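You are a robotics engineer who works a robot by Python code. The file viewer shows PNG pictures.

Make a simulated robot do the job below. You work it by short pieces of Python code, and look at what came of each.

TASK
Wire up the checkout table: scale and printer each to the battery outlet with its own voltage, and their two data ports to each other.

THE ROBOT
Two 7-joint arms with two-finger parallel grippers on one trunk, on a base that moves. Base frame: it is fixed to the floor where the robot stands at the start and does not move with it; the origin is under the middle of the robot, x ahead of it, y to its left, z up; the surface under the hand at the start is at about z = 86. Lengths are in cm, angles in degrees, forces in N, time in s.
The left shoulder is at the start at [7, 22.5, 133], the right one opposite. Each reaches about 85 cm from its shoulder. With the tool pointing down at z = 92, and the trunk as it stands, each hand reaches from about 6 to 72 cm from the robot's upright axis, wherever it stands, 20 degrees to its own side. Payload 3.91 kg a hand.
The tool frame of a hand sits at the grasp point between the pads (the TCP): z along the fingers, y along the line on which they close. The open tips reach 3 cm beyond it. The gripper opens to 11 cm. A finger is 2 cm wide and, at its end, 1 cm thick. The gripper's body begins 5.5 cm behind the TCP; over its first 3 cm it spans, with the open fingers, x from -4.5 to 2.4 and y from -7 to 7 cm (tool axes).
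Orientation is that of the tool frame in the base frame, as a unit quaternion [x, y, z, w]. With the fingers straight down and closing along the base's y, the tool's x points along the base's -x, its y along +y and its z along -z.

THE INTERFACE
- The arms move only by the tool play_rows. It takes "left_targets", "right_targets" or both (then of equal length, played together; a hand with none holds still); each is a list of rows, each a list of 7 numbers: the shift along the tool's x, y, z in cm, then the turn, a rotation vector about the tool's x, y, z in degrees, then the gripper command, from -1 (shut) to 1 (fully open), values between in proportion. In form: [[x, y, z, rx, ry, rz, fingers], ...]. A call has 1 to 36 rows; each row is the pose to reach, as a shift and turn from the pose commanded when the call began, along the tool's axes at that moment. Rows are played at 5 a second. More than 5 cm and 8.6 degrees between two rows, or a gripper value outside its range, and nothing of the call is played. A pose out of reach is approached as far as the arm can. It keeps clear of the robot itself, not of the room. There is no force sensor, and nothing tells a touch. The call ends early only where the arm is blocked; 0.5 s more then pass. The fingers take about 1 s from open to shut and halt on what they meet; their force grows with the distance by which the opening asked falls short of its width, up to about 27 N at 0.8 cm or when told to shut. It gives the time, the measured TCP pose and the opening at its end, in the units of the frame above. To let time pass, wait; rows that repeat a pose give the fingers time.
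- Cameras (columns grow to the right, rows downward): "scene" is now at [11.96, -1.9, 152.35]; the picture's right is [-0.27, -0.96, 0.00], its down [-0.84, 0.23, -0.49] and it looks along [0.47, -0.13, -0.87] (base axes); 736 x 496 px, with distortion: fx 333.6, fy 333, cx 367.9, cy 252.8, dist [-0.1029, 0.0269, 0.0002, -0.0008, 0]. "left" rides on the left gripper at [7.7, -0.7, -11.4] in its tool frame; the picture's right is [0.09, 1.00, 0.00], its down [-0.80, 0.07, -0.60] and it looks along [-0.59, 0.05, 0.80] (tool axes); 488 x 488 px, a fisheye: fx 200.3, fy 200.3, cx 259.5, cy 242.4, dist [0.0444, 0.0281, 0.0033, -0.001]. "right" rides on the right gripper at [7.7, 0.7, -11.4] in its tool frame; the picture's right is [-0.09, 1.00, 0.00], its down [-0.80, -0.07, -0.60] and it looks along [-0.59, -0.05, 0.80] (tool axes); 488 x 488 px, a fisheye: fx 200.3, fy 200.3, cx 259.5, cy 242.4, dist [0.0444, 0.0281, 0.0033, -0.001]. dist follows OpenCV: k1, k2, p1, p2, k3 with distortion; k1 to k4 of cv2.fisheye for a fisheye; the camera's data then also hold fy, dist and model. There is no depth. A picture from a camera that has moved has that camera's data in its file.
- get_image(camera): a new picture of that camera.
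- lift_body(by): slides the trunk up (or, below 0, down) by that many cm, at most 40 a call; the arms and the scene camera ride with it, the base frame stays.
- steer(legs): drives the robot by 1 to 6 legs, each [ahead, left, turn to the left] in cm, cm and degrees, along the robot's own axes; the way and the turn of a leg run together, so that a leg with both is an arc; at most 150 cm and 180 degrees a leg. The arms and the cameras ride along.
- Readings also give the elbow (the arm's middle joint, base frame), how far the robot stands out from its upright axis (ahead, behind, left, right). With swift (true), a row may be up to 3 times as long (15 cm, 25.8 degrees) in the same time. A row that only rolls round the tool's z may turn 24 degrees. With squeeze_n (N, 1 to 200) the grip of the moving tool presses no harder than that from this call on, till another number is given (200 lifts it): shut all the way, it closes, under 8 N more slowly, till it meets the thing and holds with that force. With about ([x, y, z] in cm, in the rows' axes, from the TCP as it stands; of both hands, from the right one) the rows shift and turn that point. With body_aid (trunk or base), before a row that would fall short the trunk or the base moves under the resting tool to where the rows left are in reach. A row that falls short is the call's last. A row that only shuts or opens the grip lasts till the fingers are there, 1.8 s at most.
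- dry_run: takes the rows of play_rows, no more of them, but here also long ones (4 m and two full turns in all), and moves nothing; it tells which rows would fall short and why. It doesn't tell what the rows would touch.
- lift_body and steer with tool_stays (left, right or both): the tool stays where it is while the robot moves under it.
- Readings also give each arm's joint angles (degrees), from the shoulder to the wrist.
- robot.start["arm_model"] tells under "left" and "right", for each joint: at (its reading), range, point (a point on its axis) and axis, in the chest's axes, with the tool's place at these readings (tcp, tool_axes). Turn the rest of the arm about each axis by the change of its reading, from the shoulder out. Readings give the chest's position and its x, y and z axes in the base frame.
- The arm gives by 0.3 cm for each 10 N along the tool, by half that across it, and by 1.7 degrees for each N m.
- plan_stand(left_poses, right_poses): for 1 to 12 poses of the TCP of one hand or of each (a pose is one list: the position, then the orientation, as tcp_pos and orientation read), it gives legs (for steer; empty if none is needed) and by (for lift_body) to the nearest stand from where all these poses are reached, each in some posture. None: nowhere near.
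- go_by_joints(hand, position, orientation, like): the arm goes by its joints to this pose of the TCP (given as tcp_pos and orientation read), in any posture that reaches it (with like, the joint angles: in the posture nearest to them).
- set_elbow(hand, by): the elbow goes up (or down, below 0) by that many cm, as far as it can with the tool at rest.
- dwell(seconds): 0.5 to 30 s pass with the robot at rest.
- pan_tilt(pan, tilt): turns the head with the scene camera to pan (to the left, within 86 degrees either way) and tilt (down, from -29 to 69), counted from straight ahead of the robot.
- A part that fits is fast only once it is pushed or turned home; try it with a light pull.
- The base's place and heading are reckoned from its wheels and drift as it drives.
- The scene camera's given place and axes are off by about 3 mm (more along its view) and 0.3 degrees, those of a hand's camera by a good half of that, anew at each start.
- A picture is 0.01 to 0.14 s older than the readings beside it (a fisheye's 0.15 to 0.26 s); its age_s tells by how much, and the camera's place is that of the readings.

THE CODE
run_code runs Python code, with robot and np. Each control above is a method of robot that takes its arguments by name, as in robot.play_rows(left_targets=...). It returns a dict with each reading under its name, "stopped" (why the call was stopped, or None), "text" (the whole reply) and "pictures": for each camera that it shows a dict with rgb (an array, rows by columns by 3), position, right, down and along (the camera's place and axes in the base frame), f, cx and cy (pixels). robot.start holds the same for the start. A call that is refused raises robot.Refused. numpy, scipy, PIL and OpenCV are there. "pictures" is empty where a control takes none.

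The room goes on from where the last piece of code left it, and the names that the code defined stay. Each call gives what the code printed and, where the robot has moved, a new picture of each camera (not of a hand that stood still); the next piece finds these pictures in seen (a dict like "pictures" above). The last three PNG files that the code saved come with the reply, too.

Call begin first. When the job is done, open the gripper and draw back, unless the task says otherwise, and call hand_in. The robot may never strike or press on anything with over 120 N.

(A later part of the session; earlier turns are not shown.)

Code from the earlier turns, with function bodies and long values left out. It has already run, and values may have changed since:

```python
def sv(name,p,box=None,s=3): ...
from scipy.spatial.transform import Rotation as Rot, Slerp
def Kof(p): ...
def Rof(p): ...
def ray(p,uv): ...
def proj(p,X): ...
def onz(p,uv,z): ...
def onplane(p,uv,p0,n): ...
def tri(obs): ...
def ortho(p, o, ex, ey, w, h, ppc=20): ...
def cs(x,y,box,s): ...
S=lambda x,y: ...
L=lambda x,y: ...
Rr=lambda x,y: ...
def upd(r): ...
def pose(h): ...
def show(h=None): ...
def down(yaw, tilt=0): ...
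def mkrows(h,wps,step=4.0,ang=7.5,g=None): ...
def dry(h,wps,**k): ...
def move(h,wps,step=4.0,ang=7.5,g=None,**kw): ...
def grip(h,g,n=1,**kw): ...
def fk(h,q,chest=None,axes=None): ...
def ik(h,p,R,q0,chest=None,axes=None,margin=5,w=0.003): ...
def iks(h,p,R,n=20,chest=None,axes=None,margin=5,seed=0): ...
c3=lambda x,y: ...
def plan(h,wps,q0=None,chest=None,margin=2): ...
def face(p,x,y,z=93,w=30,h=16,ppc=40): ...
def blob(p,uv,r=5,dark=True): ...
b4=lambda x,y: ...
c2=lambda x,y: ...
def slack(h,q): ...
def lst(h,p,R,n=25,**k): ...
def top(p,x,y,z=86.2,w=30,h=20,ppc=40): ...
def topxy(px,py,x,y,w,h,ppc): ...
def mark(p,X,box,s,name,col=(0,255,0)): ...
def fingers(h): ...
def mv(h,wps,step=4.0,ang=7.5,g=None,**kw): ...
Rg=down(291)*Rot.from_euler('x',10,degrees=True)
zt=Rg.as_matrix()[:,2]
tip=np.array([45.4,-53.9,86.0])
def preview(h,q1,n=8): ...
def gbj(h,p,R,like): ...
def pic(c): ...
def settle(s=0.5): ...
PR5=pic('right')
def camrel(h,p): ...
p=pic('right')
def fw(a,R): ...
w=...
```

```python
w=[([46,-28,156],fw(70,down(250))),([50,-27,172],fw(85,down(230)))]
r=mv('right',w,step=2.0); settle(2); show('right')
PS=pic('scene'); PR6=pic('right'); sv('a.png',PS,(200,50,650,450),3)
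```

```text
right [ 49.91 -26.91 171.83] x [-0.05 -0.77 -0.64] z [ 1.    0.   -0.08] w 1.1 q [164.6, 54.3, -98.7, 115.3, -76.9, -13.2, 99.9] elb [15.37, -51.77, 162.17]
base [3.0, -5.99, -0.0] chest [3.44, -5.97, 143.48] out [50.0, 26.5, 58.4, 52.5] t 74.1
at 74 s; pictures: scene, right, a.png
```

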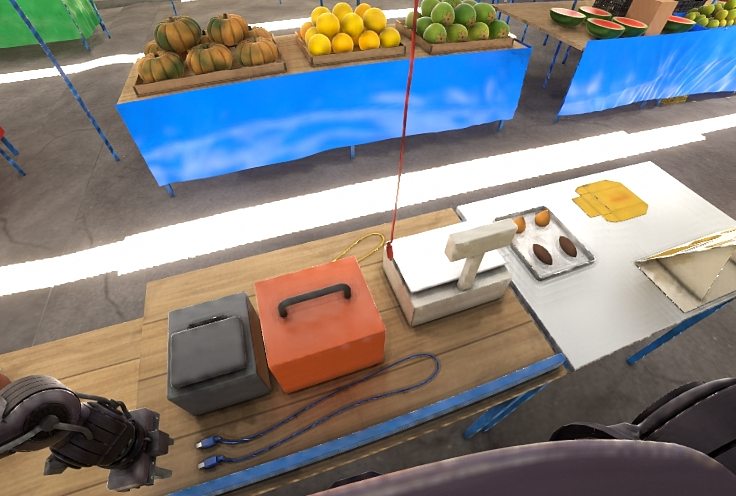

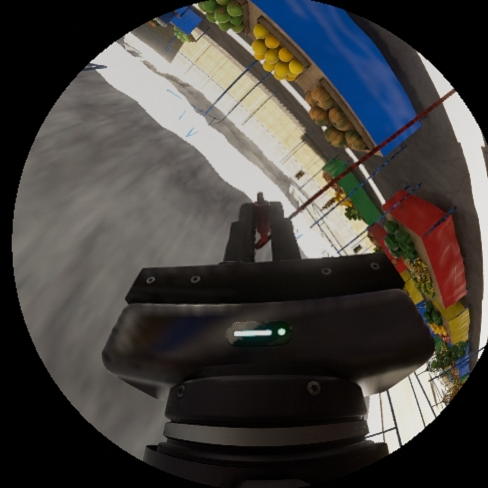

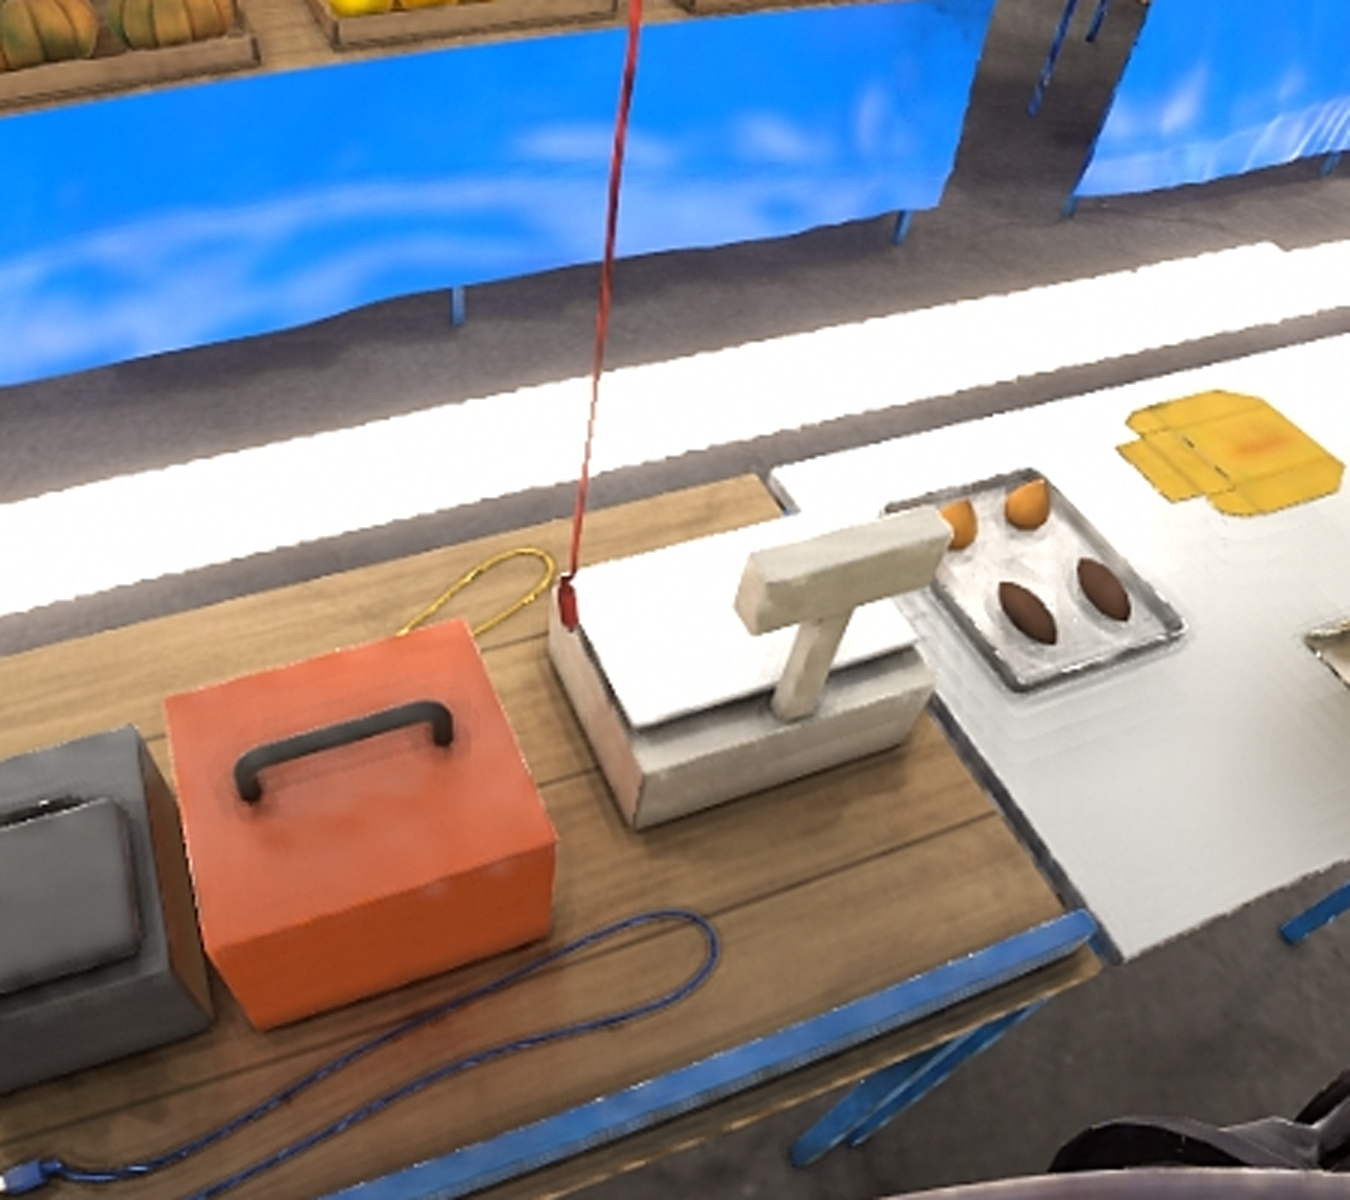

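```python
print(onplane(PS,cs(571,632,(200,50),3),[52.5,0,0],[1,0,0]))
r=mv('left',[([32,30,108],None),([40,34,122],down(90))]); show('left')
ch=np.array([18.3,-10,143.4])
w=[([78,-27,172],fw(85,down(230))),([74,8,168],fw(85,down(230))),([74,10,153],fw(75,down(240))),([79,0,141],fw(60,down(250))),([81,-13,128],fw(45,down(260))),([82,-27,114],fw(30,down(265))),([82,-38,101],fw(20,down(260))),([81,-44,89.5],fw(10,down(250)))]
plan('right',w,chest=ch)
ch=np.array([18.3,-10,130])
plan('right',w,chest=ch);
```

```text
[ 52.5  -22.02 115.45]
left [ 39.97  33.8  122.02] x [ 0.  1. -0.] z [ 0. -0. -1.] w 4.38 q [-5.9, 115.4, 0.8, 120.6, -71.5, 18.8, 34.8] elb [13.21, 43.33, 156.27]
base [3.0, -5.99, -0.0] chest [3.32, -5.99, 143.4] out [50.1, 26.5, 57.5, 52.5] t 79.2
[ 78 -27 172] [ 151.   39. -106.   94.  -60.  -20.   92.] 0.0 elb [ 37.12 -49.86 164.63] j5 [ 52.24 -28.59 176.28] j6 [ 59.07 -27.   173.65]
[ 74   8 168] [142. -21. -91.  49. -77. -30. 108.] 0.01 elb [ 41.6  -19.67 164.98] j5 [ 48.89   6.56 173.65] j6 [ 55.07   7.98 169.65]
[ 74  10 153] [129. -21. -92.  62. -82. -35. 111.] 0.74 elb [ 46.04 -19.66 160.62] j5 [ 50.84   8.35 163.52] j6 [ 55.72   9.16 157.89]
[ 79   0 141] [118.  -4. -98.  77. -77. -29. 100.] 0.0 elb [ 51.22 -28.21 157.34] j5 [ 58.7   -0.64 156.9 ] j6 [ 62.54  -0.   150.5 ]
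[ 81 -13 128] [ 110.   17. -108.   90.  -65.  -24.   81.] 0.0 elb [ 52.52 -39.36 152.99] j5 [ 64.72 -13.96 148.3 ] j6 [ 67.56 -13.   141.43]
[ 82 -27 114] [ 101.   32. -119.   85.  -50.  -13.   58.] 0.0 elb [ 50.96 -46.76 147.55] j5 [ 70.01 -28.02 137.45] j6 [ 72.49 -27.   130.45]
[ 82 -38 101] [  87.   34. -124.   65.  -40.    0.   48.] 0.0 elb [ 50.7  -47.58 141.07] j5 [ 72.93 -37.99 125.89] j6 [ 75.49 -38.   118.85]
[ 81.  -44.   89.5] [  68.   16. -137.   22.  -32.   28.   56.] 0.01 elb [ 51.31 -39.44 130.99] j5 [ 74.47 -41.15 114.36] j6 [ 77.68 -44.   108.21]
[ 78 -27 172] [ 157.   24. -106.   62.  -62.   -4.   80.] 0.0 elb [ 36.48 -42.64 155.82] j5 [ 51.65 -27.42 174.64] j6 [ 59.07 -27.   173.65]
[ 74   8 168] [126. -21. -40.  40. -49. -74.  42.] 2.86 elb [ 46.29 -20.33 147.39] j5 [ 53.3   -2.02 168.17] j6 [ 55.02   5.27 167.86]
[ 74  10 153] [ 95. -21. -47.  69.  -2. -95.  -7.] 2.46 elb [ 52.09 -20.15 133.83] j5 [ 55.12   2.03 151.58] j6 [ 55.36   7.96 156.16]
[ 79   0 141] [  76.  -15.  -37.   78.  -10. -101.  -21.] 0.0 elb [ 53.11 -23.41 124.88] j5 [ 61.31  -5.52 145.59] j6 [ 62.54   0.01 150.5 ]
[ 81 -13 128] [  54.   -8.  -20.   93.  -19. -105.  -41.] 0.0 elb [ 49.79 -27.41 113.98] j5 [ 64.94 -17.58 136.12] j6 [ 67.56 -12.99 141.43]
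[ 82 -27 114] [  39.   -6.    2.   93.  -26. -103.  -60.] 0.0 elb [ 45.14 -29.43 108.04] j5 [ 67.64 -30.07 125.65] j6 [ 72.5  -26.99 130.45]
[ 82 -38 101] [ 33.   1.  14.  82. -27. -95. -66.] 0.0 elb [ 42.89 -33.21 106.  ] j5 [ 68.92 -39.8  115.75] j6 [ 75.5  -37.99 118.85]
[ 81.  -44.   89.5] [ 33.   8.  14.  62. -22. -86. -64.] 0.0 elb [ 42.83 -36.89 106.37] j5 [ 70.28 -44.73 107.41] j6 [ 77.7  -43.99 108.21]
at 79 s; pictures: scene, left
```

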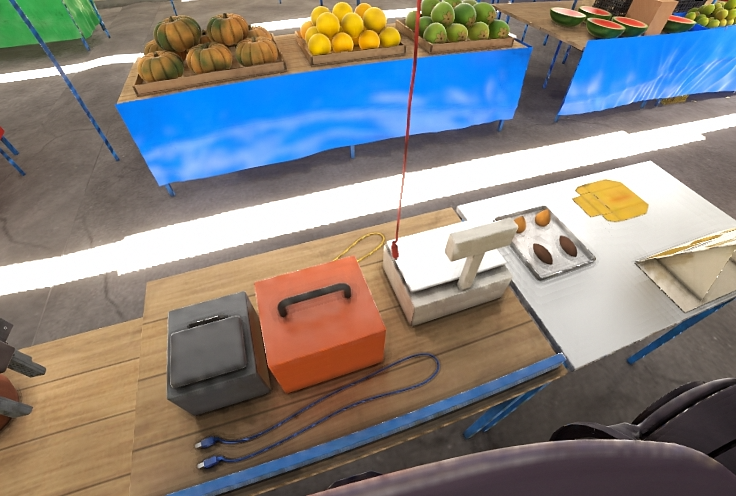

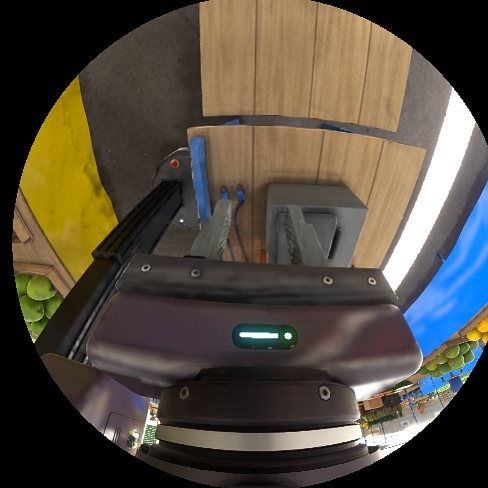

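```python
r=upd(robot.steer(legs=[[15,0,0]])); show()
upd(robot.pan_tilt(pan=0,tilt=45))
w=[([76,-20,170],fw(85,down(230))),([75,2,164],fw(85,down(230)))]
r=mv('right',w,step=1.6); settle(3); show('right')
```

```text
left [ 54.87  33.9  122.07] x [ 0.  1. -0.] z [ 0. -0. -1.] w 4.38 q [-5.6, 115.4, 0.6, 120.7, -71.6, 18.7, 34.8] elb [27.76, 43.53, 155.93]
right [ 65.08 -26.89 171.8 ] x [-0.06 -0.77 -0.64] z [ 1.   -0.   -0.09] w 1.1 q [164.6, 54.1, -98.7, 115.0, -76.9, -13.1, 99.8] elb [30.35, -51.83, 161.91]
base [18.16, -5.75, -0.0] chest [18.44, -5.95, 143.4] out [50.3, 26.5, 57.6, 52.5] t 81.3
right [ 75.06   1.95 164.03] x [-0.05 -0.77 -0.64] z [ 1.   -0.   -0.08] w 1.1 q [146.9, -0.3, -101.6, 83.1, -75.1, -27.0, 122.8] elb [41.46, -26.22, 168.28]
base [18.15, -5.75, -0.0] chest [18.19, -5.76, 143.38] out [60.3, 26.5, 57.8, 27.9] t 91.8
at 92 s; pictures: scene, right, left
```

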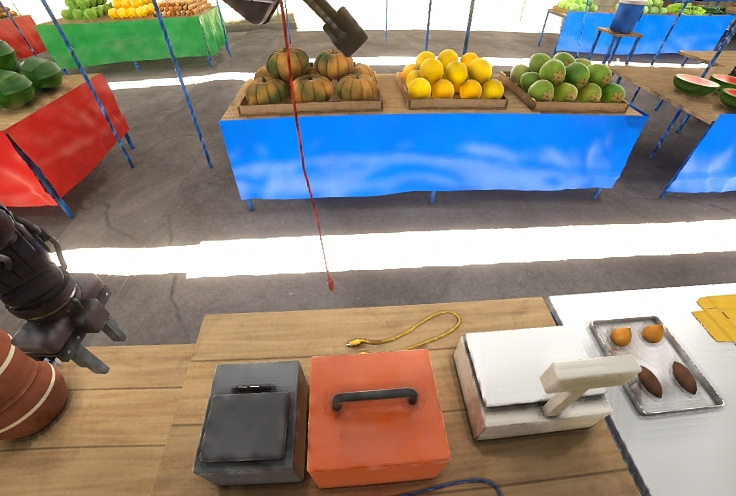

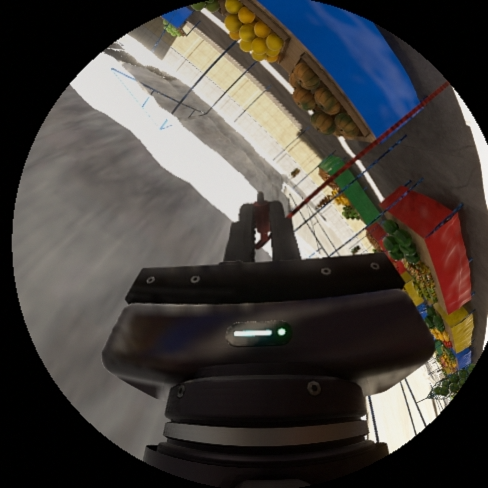

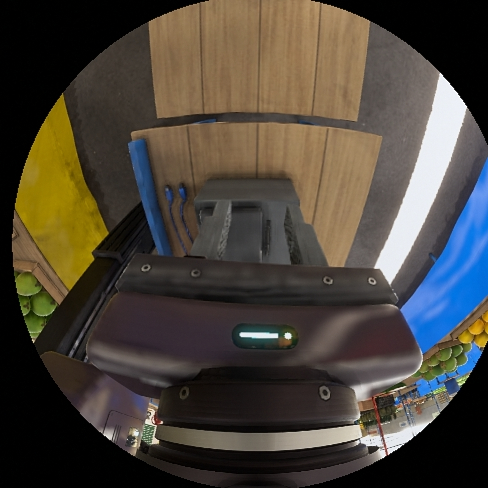

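```python
w=[([72,8,152],fw(80,down(235))),([72,8,142.5],fw(72,down(240)))]
plan('right',w)
r=mv('right',w,step=1.2); settle(1.5); show('right')
PS=pic('scene'); PR7=pic('right'); sv('a.png',PS,(180,200,600,420),3.5)
```

```text
[ 72   8 152] [ 141.  -13. -104.   84.  -81.  -28.  134.] 0.0 elb [ 43.31 -19.18 165.4 ] j5 [ 47.34   8.55 159.82] j6 [ 53.29   8.   155.3 ]
[ 72.    8.  142.5] [ 134.  -16. -108.   87.  -80.  -27.  135.] 0.0 elb [ 45.69 -18.08 162.59] j5 [ 48.56   8.86 153.53] j6 [ 53.93   8.   148.37]
Traceback (most recent call last):
  File "code32", line 4, in <module>
    r=mv('right',w,step=1.2); settle(1.5); show('right')
  File "code22", line 4, in mv
    if 'every row is in reach' not in t: raise Exception(t)
                                         ^^^^^^^^^^^^^^^^^^
Exception: right hand would fall short: row 12, 13, 14, 15, 16 (row 12: the arm would meet the robot's body; short by 1.1 cm and 1.0 degrees; another posture of the arm reaches the last pose; with body_aid the robot looks for a place from which the rows are in reach)
at 94 s; pictures: scene
```

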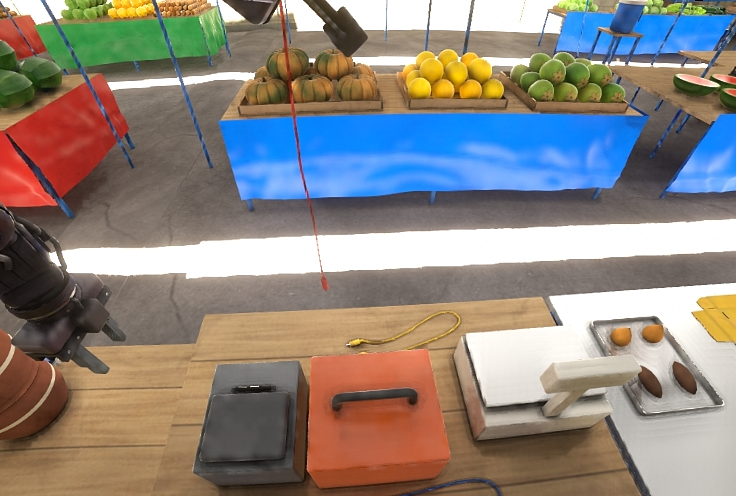

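```python
def ok(h,wps,**k):
    t=robot.dry_run(**{h+'_targets':mkrows(h,wps,**k)})['text']; return t
def rz(a,R): return Rot.from_euler('z',a,degrees=True)*R
w=[([72.5,7,153],rz(20,fw(70,down(235)))),([73,7,143],rz(30,fw(55,down(235))))]
plan('right',w); print(ok('right',w))
r=mv('right',w,step=1.2); settle(1.5); show('right')
PS=pic('scene'); PR7=pic('right'); sv('a.png',PS,(180,200,600,420),3.5)
```

```text
[ 72.5   7.  153. ] [ 139.    7. -101.   96.  -59.  -20.  110.] 0.0 elb [ 44.91 -29.7  165.75] j5 [ 50.5   -1.72 164.19] j6 [ 55.72   0.89 159.5 ]
[ 73   7 143] [ 130.   10. -104.   97.  -51.  -10.   98.] 0.0 elb [ 48.03 -31.47 162.24] j5 [ 55.17  -3.98 159.1 ] j6 [ 59.52  -0.79 153.89]
every row is in reach
right [ 72.92   7.13 143.1 ] x [ 0.12 -0.87 -0.47] z [ 0.71  0.41 -0.57] w 1.1 q [129.8, 10.3, -102.7, 97.7, -52.4, -11.0, 99.2] elb [48.27, -31.95, 162.25]
base [18.15, -5.75, -0.0] chest [18.33, -5.7, 143.33] out [58.4, 26.5, 57.8, 31.5] t 100.0
at 100 s; pictures: scene, right, a.png
```

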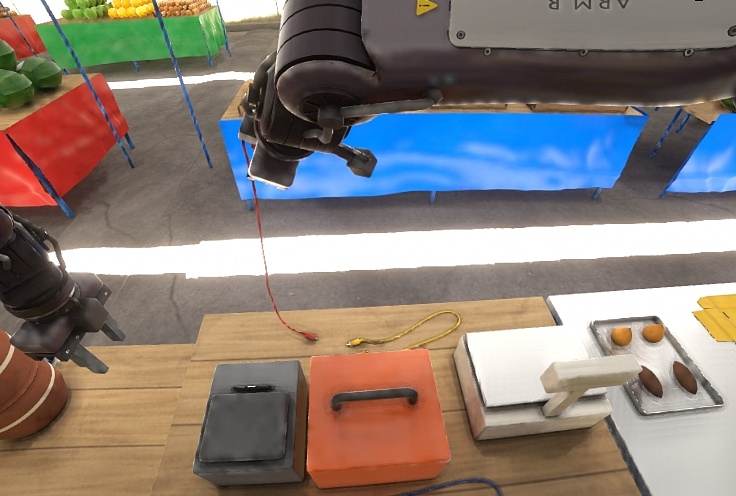

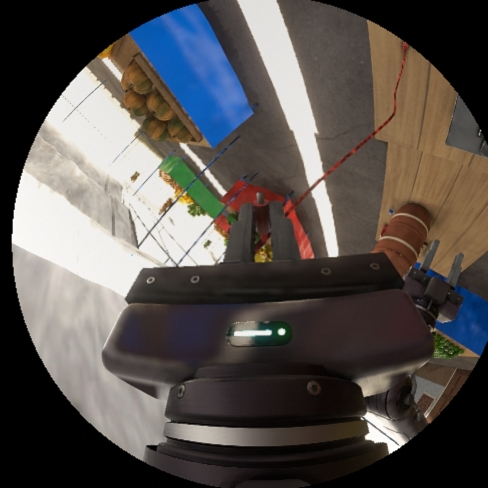

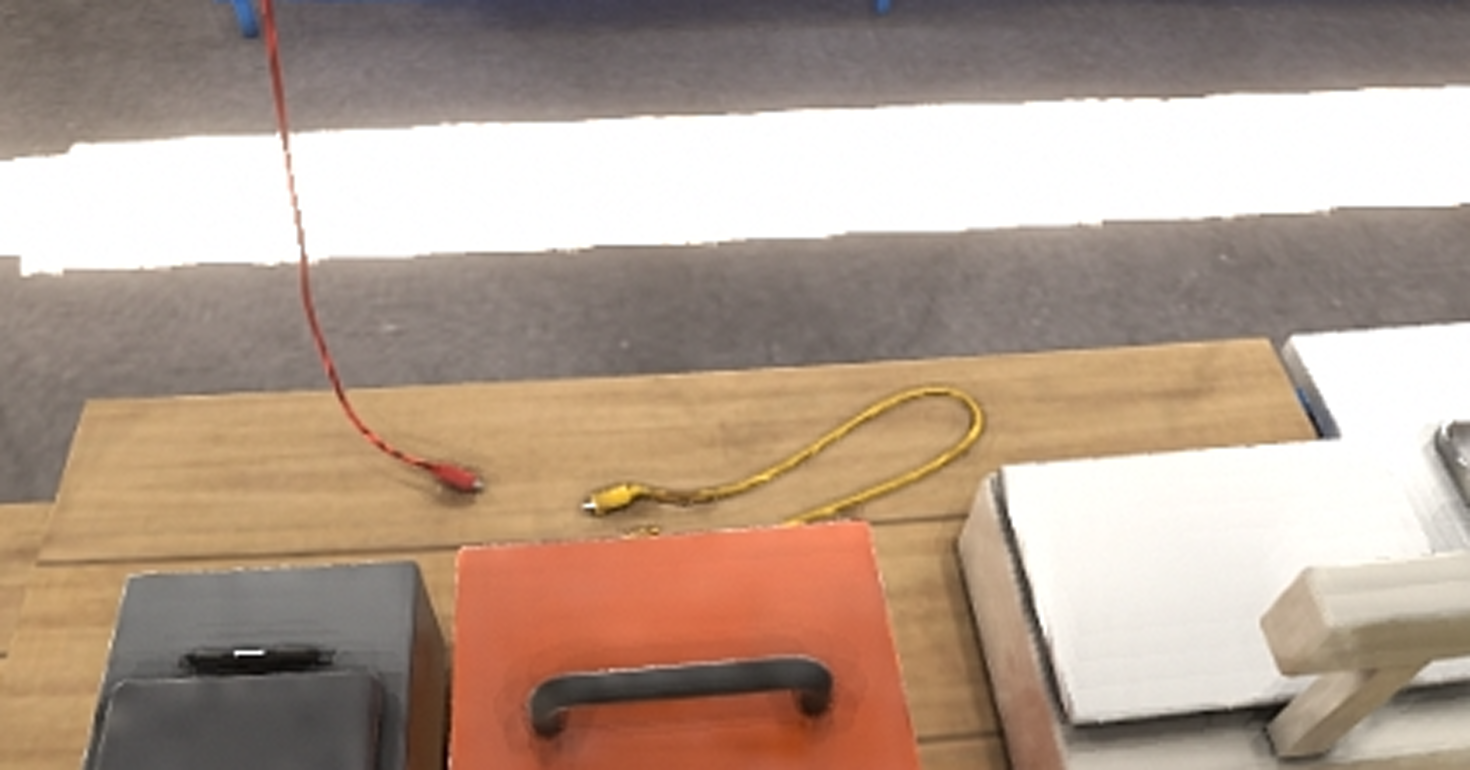

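```python
print(onz(PS,cs(480,485,(180,200),3.5),86.6))
w=[([73,7,149],rz(30,fw(60,down(235)))),([74,2,149],rz(20,fw(60,down(240)))),([77,-6,144],rz(10,fw(58,down(245)))),([80,-13,136],fw(50,down(255)))]
print(ok('right',w))
r=mv('right',w,step=1.2); settle(1); show('right')
PS=pic('scene'); sv('a.png',PS,(180,200,600,420),3.5)
```

```text
[77.25  7.82 86.6 ]
every row is in reach
right [ 79.99 -13.06 136.04] x [-0.16 -0.97 -0.19] z [ 0.76  0.   -0.65] w 1.1 q [129.0, 22.7, -117.3, 101.0, -60.6, -15.5, 91.4] elb [47.34, -38.35, 160.3]
base [18.15, -5.75, -0.0] chest [18.4, -5.85, 143.42] out [65.6, 26.5, 57.7, 39.4] t 107.2
at 107 s; pictures: scene, right, a.png
```

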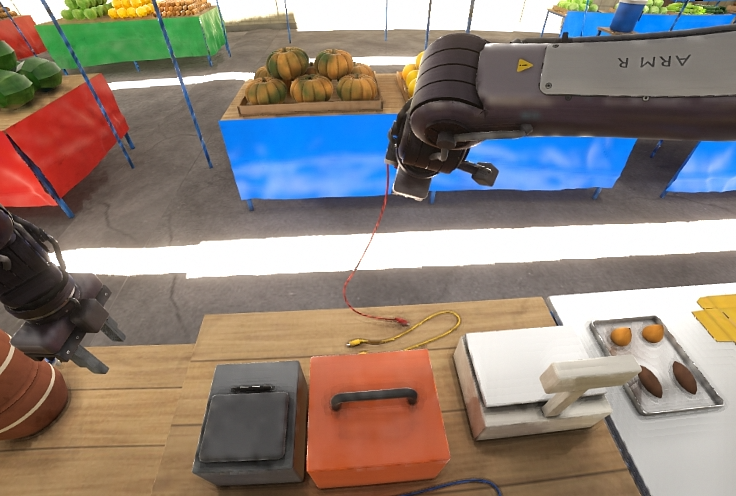

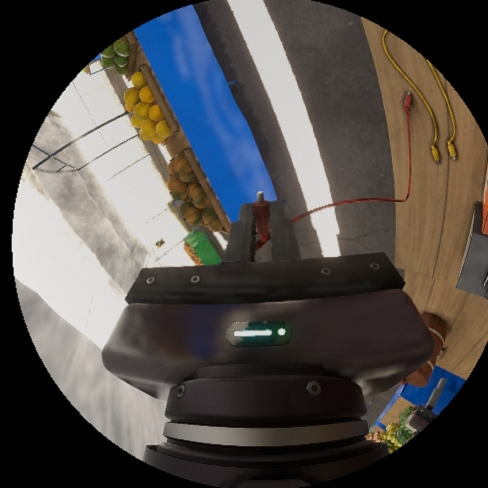

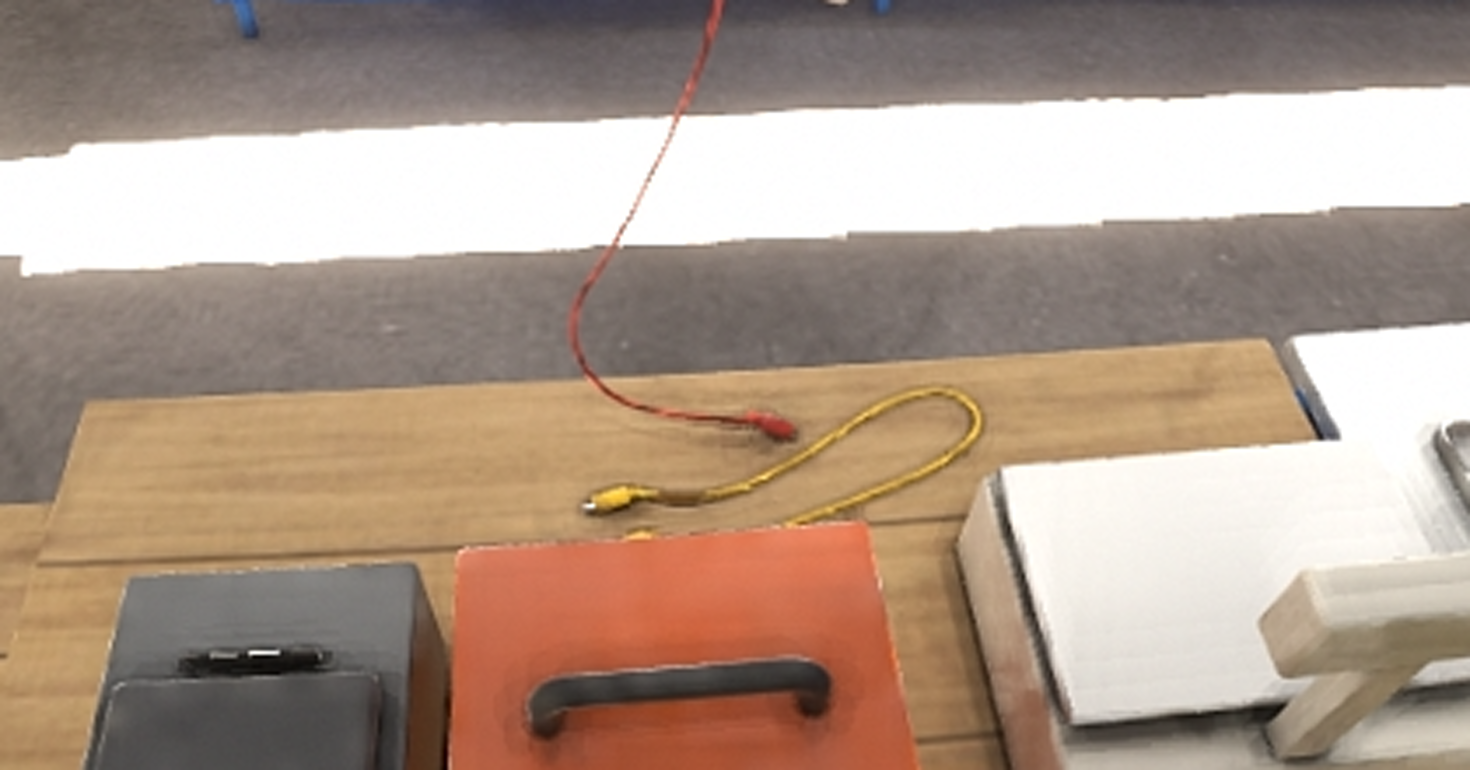

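```python
w=[([78,-10,156],fw(70,down(290))),([73,6,158],rz(22,fw(72,down(345))))]
plan('right',w); print(ok('right',w))
r=mv('right',w,step=1.4,ang=4); settle(3); show('right')
PS=pic('scene'); PR7=pic('right'); sv('a.png',PS,(180,150,600,420),3.5)
```

```text
[ 78 -10 156] [ 149.   18. -116.   99.  -63.  -14.   60.] 0.0 elb [ 40.57 -35.53 168.14] j5 [ 53.93 -10.32 166.67] j6 [ 60.14 -10.01 162.49]
[ 73   6 158] [ 158.    4. -118.   96.  -41.   -6.    7.] 0.0 elb [ 37.2  -28.7  170.97] j5 [ 49.91  -3.45 166.85] j6 [ 56.25  -0.78 163.87]
every row is in reach
right [ 73.29   5.94 157.95] x [ 0.37 -0.13  0.92] z [ 0.89  0.35 -0.3 ] w 1.1 q [152.4, 7.2, -111.1, 95.6, -47.8, -9.7, 2.6] elb [39.45, -30.39, 169.83]
base [18.15, -5.75, -0.0] chest [18.32, -5.8, 143.4] out [58.8, 26.5, 57.8, 30.3] t 120.5
at 121 s; pictures: scene, right, a.png
```

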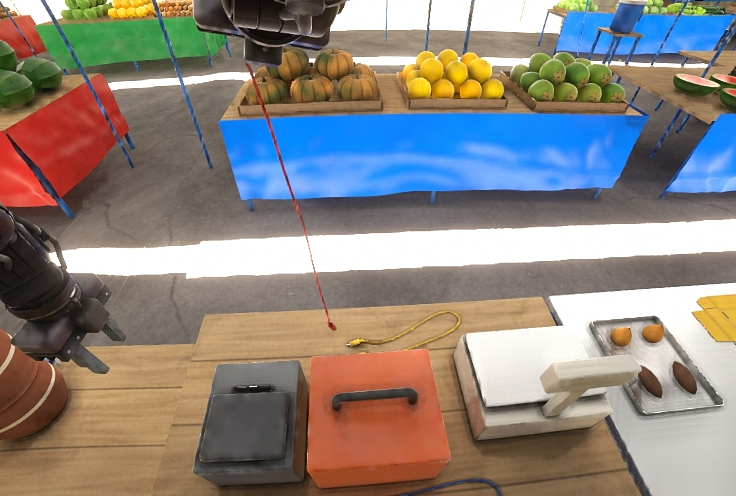

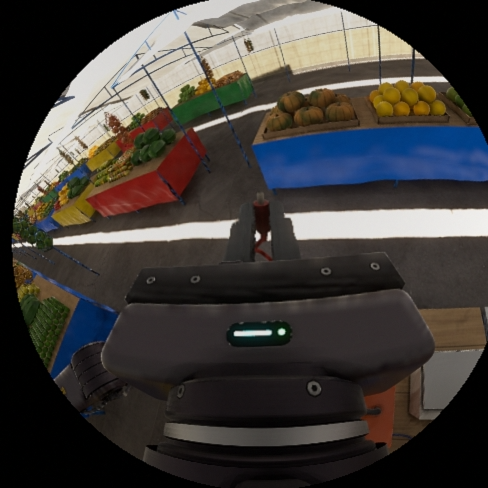

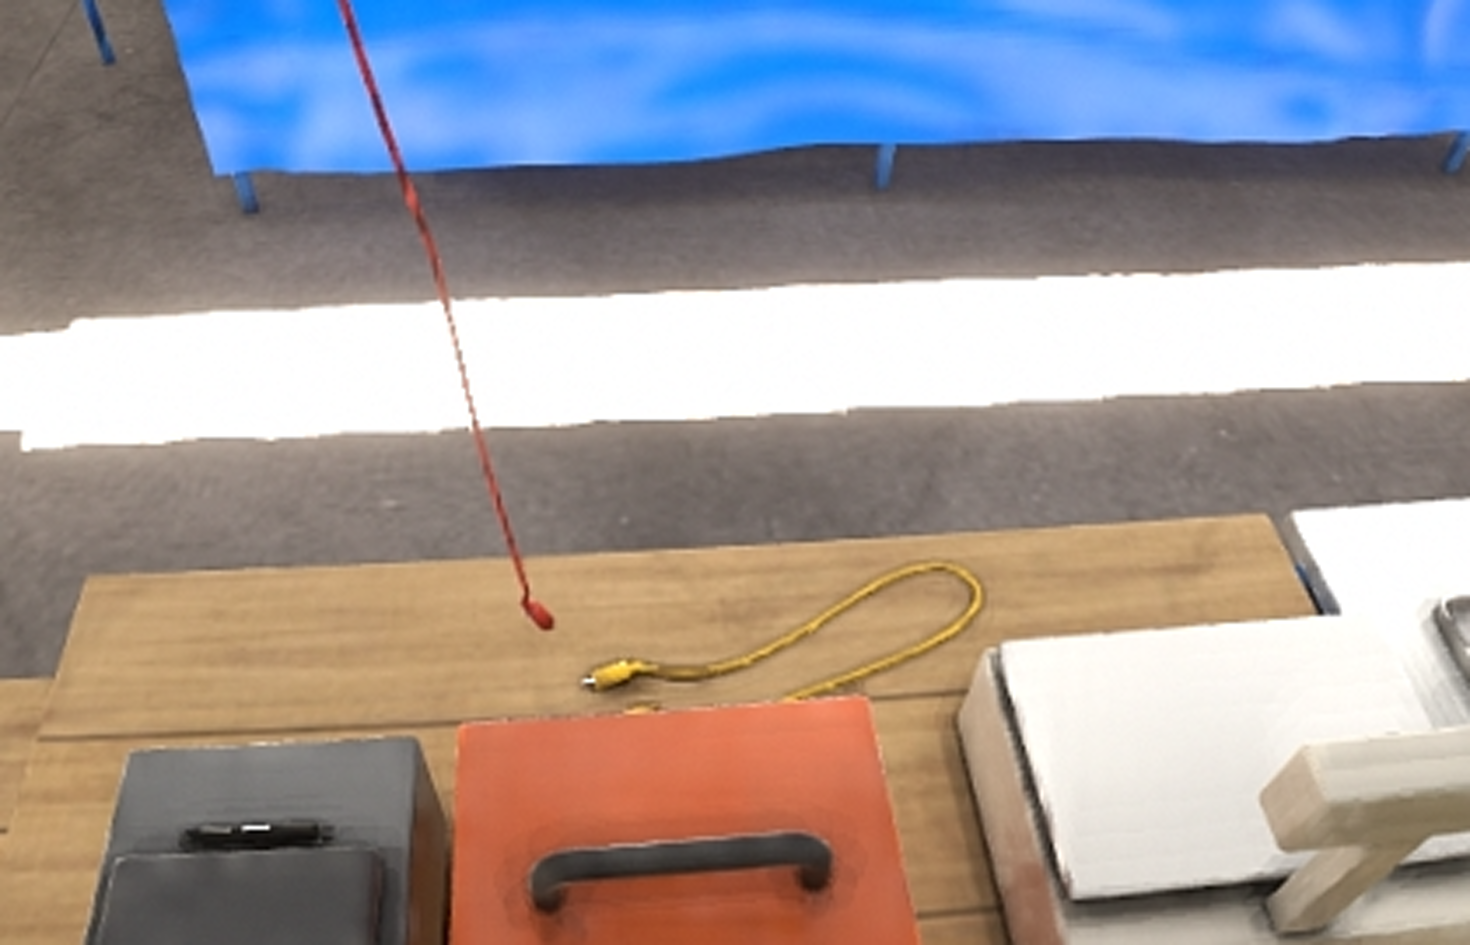

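```python
w=[([78,-10,157],fw(72,down(355))),([80,-45,156],fw(72,down(0)))]
r=mv('right',w,step=1.6,ang=4); settle(3); show('right')
w=[([80,-45,149],fw(72,down(10))),([80,-40,144],fw(68,down(25))),([80,-31,136],fw(60,down(45)))]
print(ok('right',w))
r=mv('right',w,step=1.2,ang=4); settle(1); show('right')
PS=pic('scene'); PR7=pic('right'); sv('a.png',PS,(220,150,640,420),3.5)
```

```text
right [ 79.87 -44.94 156.09] x [ 0.31 -0.    0.95] z [ 0.95 -0.   -0.31] w 1.1 q [146.9, 73.0, -115.1, 100.1, -51.5, -11.1, -65.3] elb [31.36, -56.69, 151.51]
base [18.15, -5.75, -0.0] chest [18.26, -6.08, 143.39] out [65.1, 26.5, 57.5, 57.6] t 133.9
every row is in reach
right [ 80.04 -31.19 136.02] x [0.35 0.71 0.61] z [ 0.87  0.   -0.5 ] w 1.1 q [130.7, 60.0, -124.0, 114.8, -44.7, -28.1, -89.3] elb [38.11, -53.63, 153.31]
base [18.15, -5.75, -0.0] chest [18.22, -5.98, 143.35] out [65.5, 26.5, 57.6, 55.3] t 141.1
at 141 s; pictures: scene, right, a.png
```

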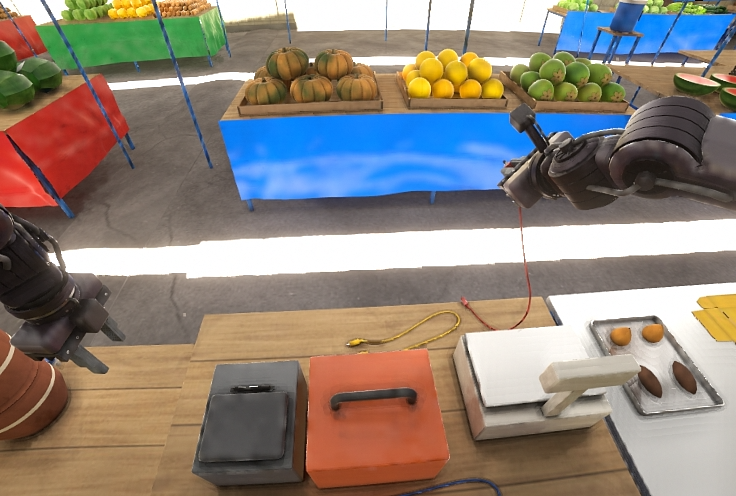

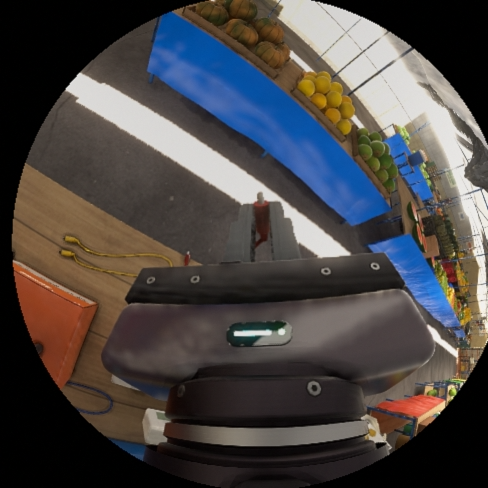

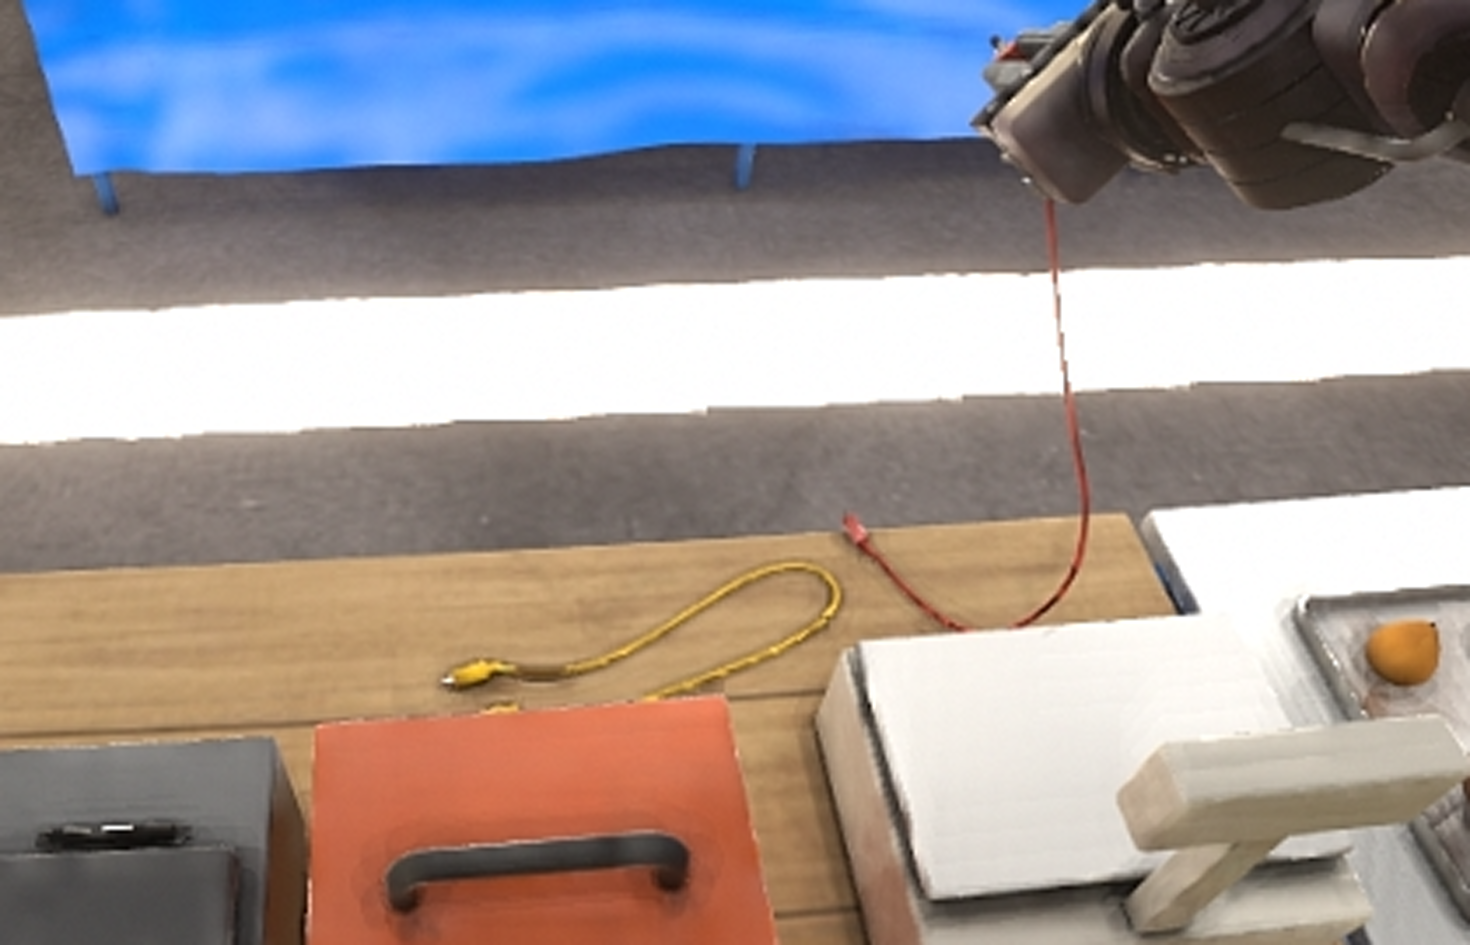

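```python
w=[([77,-32,148],fw(66,down(40))),([77,-28,157],fw(70,down(35)))]
r=mv('right',w,step=1.2,ang=4); settle(2)
w=[([73,9,156],rz(28,fw(70,down(35))))]
print(ok('right',w))
r=mv('right',w,step=1.3,ang=4); settle(4); show('right')
w=[([73,8,149],rz(28,fw(68,down(35)))),([75,3,144],rz(25,fw(65,down(35))))]
print(ok('right',w))
r=mv('right',w,step=1.0,ang=4); settle(1); show('right')
PS=pic('scene'); PR7=pic('right'); sv('a.png',PS,(180,150,600,420),3.5)
```

```text
every row is in reach
right [ 73.17   8.95 155.96] x [-0.01  0.64  0.77] z [ 0.83  0.43 -0.34] w 1.1 q [139.3, 8.3, -99.8, 91.9, -51.9, -14.0, -59.2] elb [44.78, -30.75, 166.04]
base [18.15, -5.75, -0.0] chest [18.28, -5.82, 143.47] out [58.8, 26.5, 57.8, 30.5] t 158.5
every row is in reach
right [ 75.18   2.88 144.01] x [0.07 0.67 0.74] z [ 0.82  0.39 -0.42] w 1.1 q [131.7, 16.4, -108.3, 104.7, -46.6, -22.6, -59.1] elb [47.31, -35.31, 162.35]
base [18.15, -5.75, -0.0] chest [18.33, -5.83, 143.45] out [60.7, 26.5, 57.8, 35.3] t 163.7
at 164 s; pictures: scene, right, a.png
```

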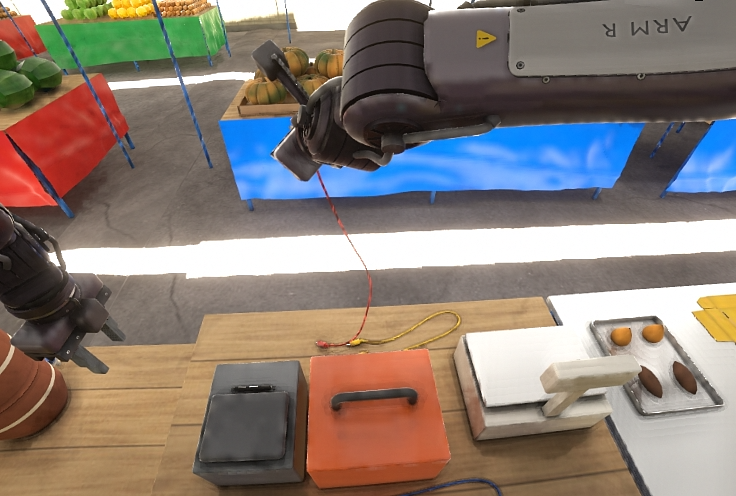

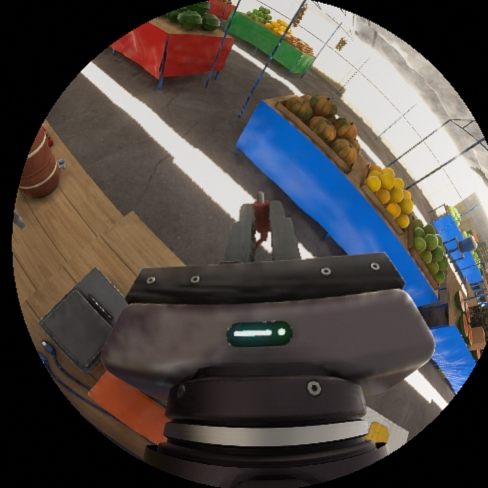

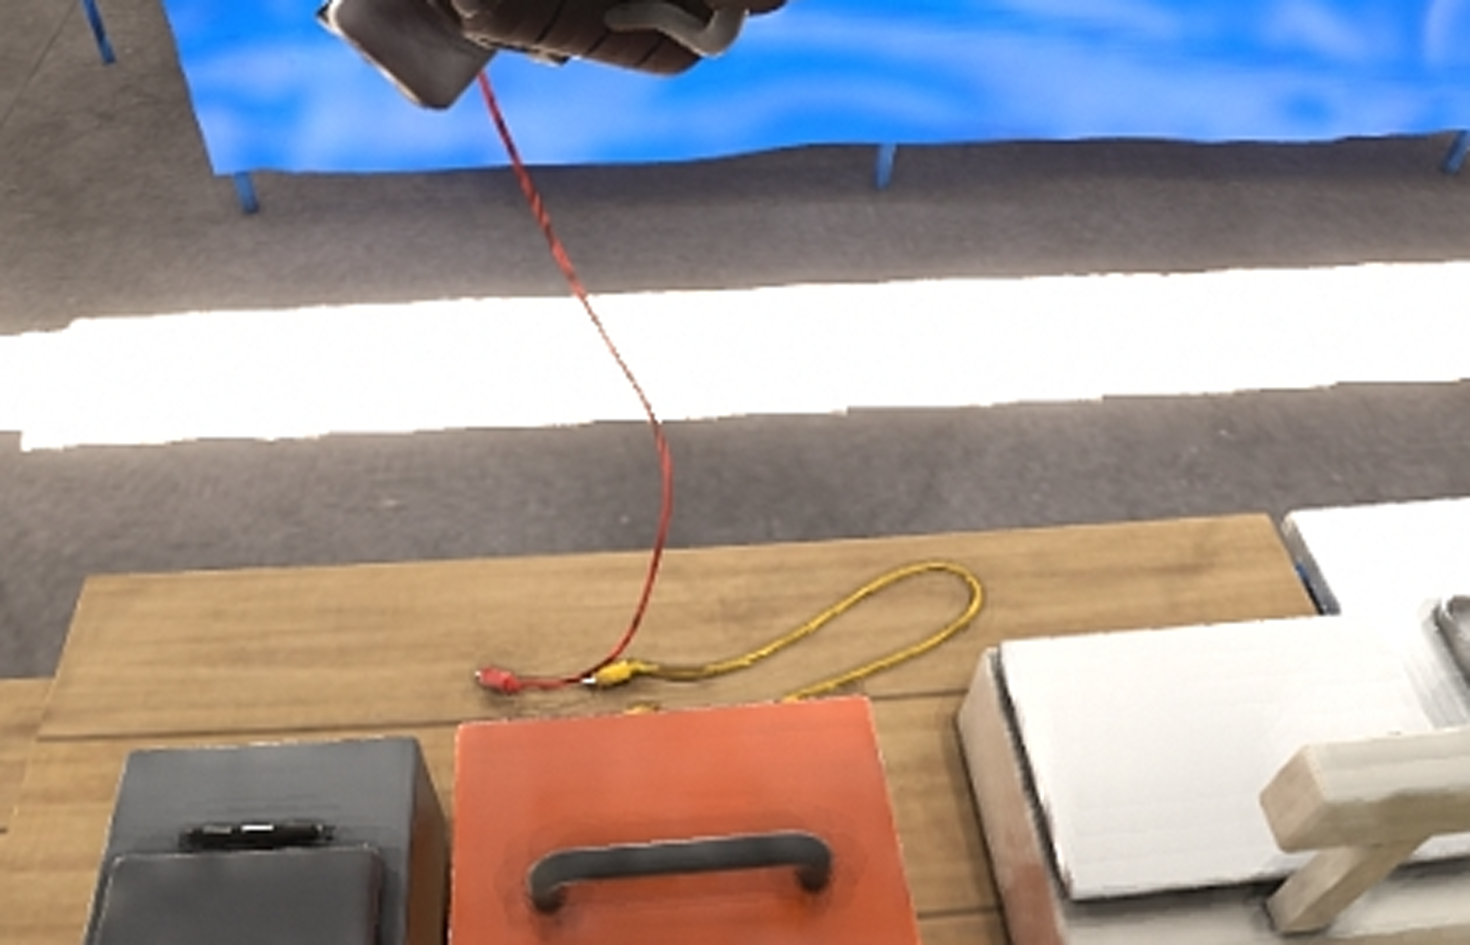

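```python
w=[([80,4,138],rz(20,fw(60,down(25)))),([81,-3,128],rz(10,fw(52,down(5))))]
print(ok('right',w))
r=mv('right',w,step=1.0,ang=4); settle(1); show('right')
PS=pic('scene'); PR7=pic('right'); sv('a.png',PS,(180,150,600,420),3.5)
```

```text
every row is in reach
right [ 81.07  -2.94 128.03] x [0.59 0.2  0.79] z [ 0.78  0.13 -0.61] w 1.1 q [111.1, 13.2, -110.5, 92.3, -54.5, -29.0, -28.3] elb [52.83, -33.68, 153.73]
base [18.15, -5.75, -0.0] chest [18.38, -5.85, 143.34] out [66.4, 26.5, 57.8, 34.1] t 169.8
at 170 s; pictures: scene, right, a.png
```

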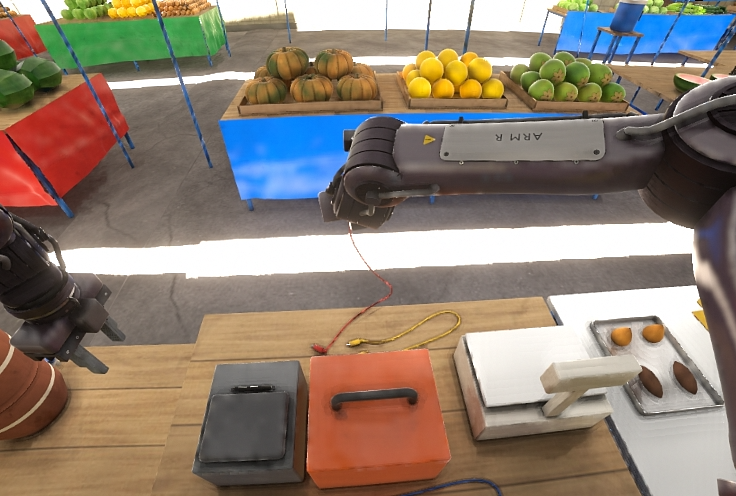

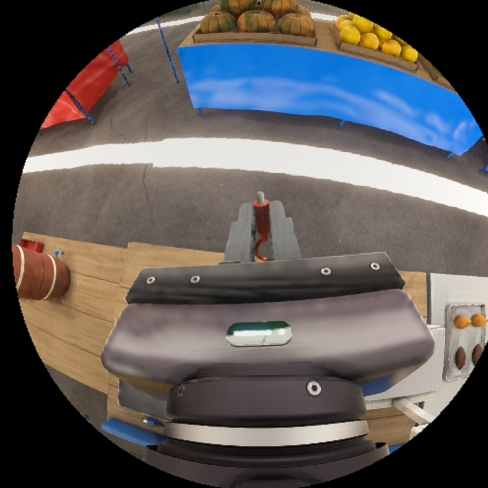

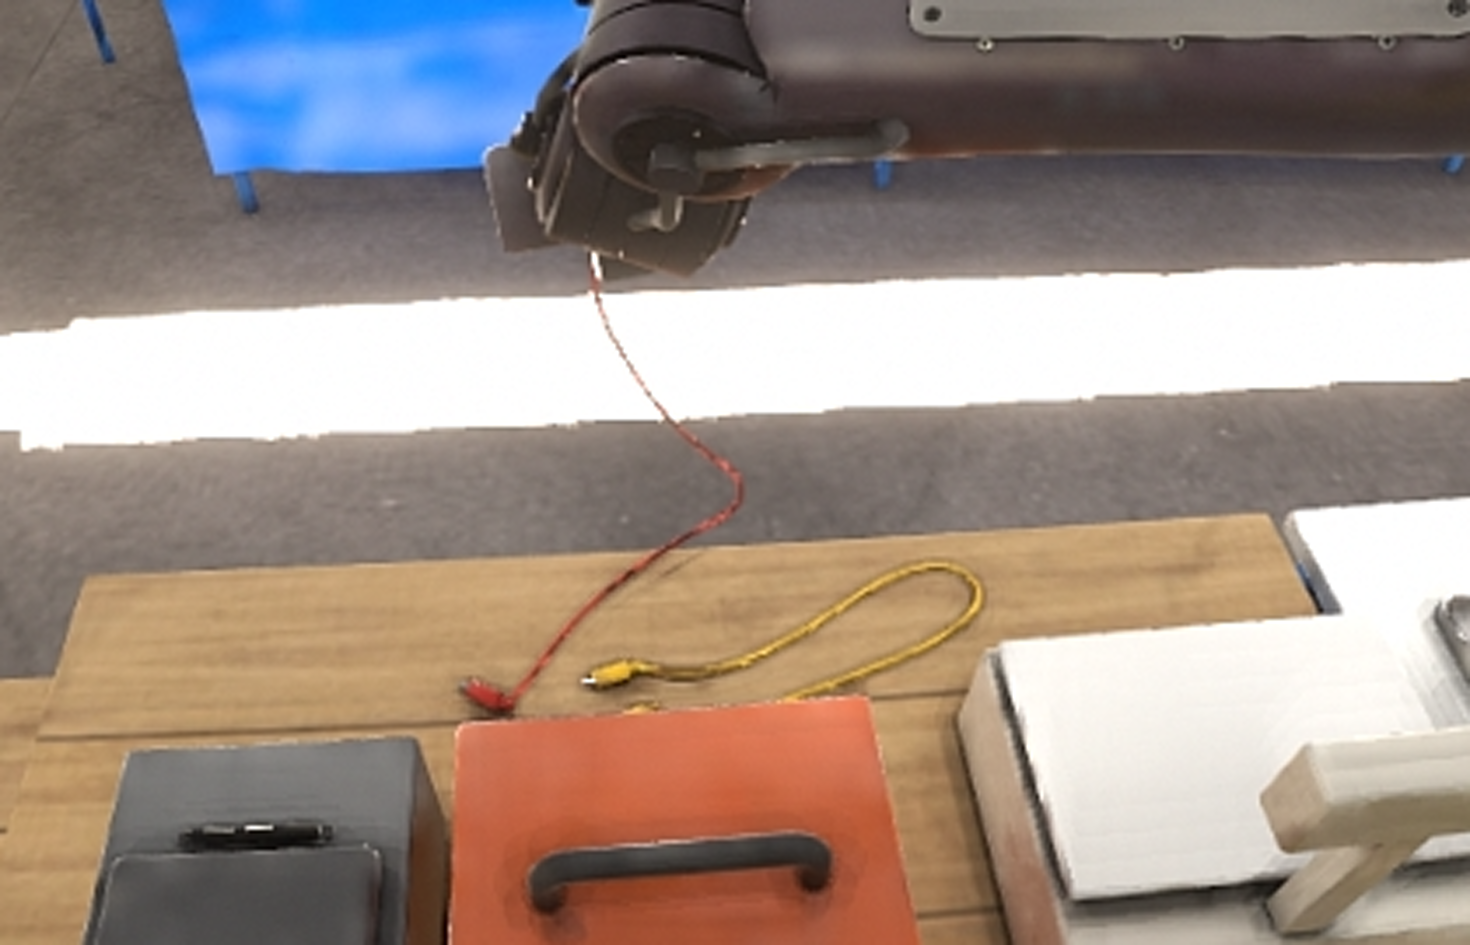

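```python
print('display top',tri([S(1088,122),(PS,cs(1165,768,(180,150),3.5))]),tri([S(1292,78),(PS,cs(1468,745,(180,150),3.5))]))
w=[([79,-14,123],fw(45,down(-15))),([80,-26,113],fw(35,down(-50))),([81,-36,102],fw(22,down(-80)))]
plan('right',w); print(ok('right',w))
r=mv('right',w,step=1.4,ang=4); settle(1); show('right')
PS=pic('scene'); PR7=pic('right'); sv('a.png',PS,(180,150,600,420),3.5)
```

```text
display top (array([ 51.47, -29.99, 118.75]), [21.13, 24.29]) (array([ 52.72, -44.47, 118.05]), [18.01, 21.71])
[ 79 -14 123] [ 106.   28. -110.  100.  -60.  -31.   -6.] 0.0 elb [ 51.56 -40.38 150.42] j5 [ 63.53 -15.37 143.52] j6 [ 65.56 -14.01 136.43]
[ 80 -26 113] [  94.   44. -111.   94.  -48.  -25.    5.] 0.0 elb [ 48.   -47.51 144.44] j5 [ 67.   -28.18 135.42] j6 [ 69.1  -26.   128.56]
[ 81 -36 102] [  80.   43. -108.   70.  -45.   -9.   17.] 0.0 elb [ 47.86 -47.18 138.94] j5 [ 71.58 -37.   126.68] j6 [ 73.87 -36.   119.61]
every row is in reach
right [ 80.96 -35.71 101.58] x [ 0.16 -0.98  0.06] z [ 0.37  0.   -0.93] w 1.1 q [81.0, 43.2, -108.8, 71.3, -44.9, -9.1, 18.4] elb [47.86, -47.51, 139.02]
base [18.15, -5.75, -0.0] chest [18.44, -6.04, 143.26] out [66.5, 26.5, 57.6, 48.9] t 178.4
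at 178 s; pictures: scene, right, a.png
```

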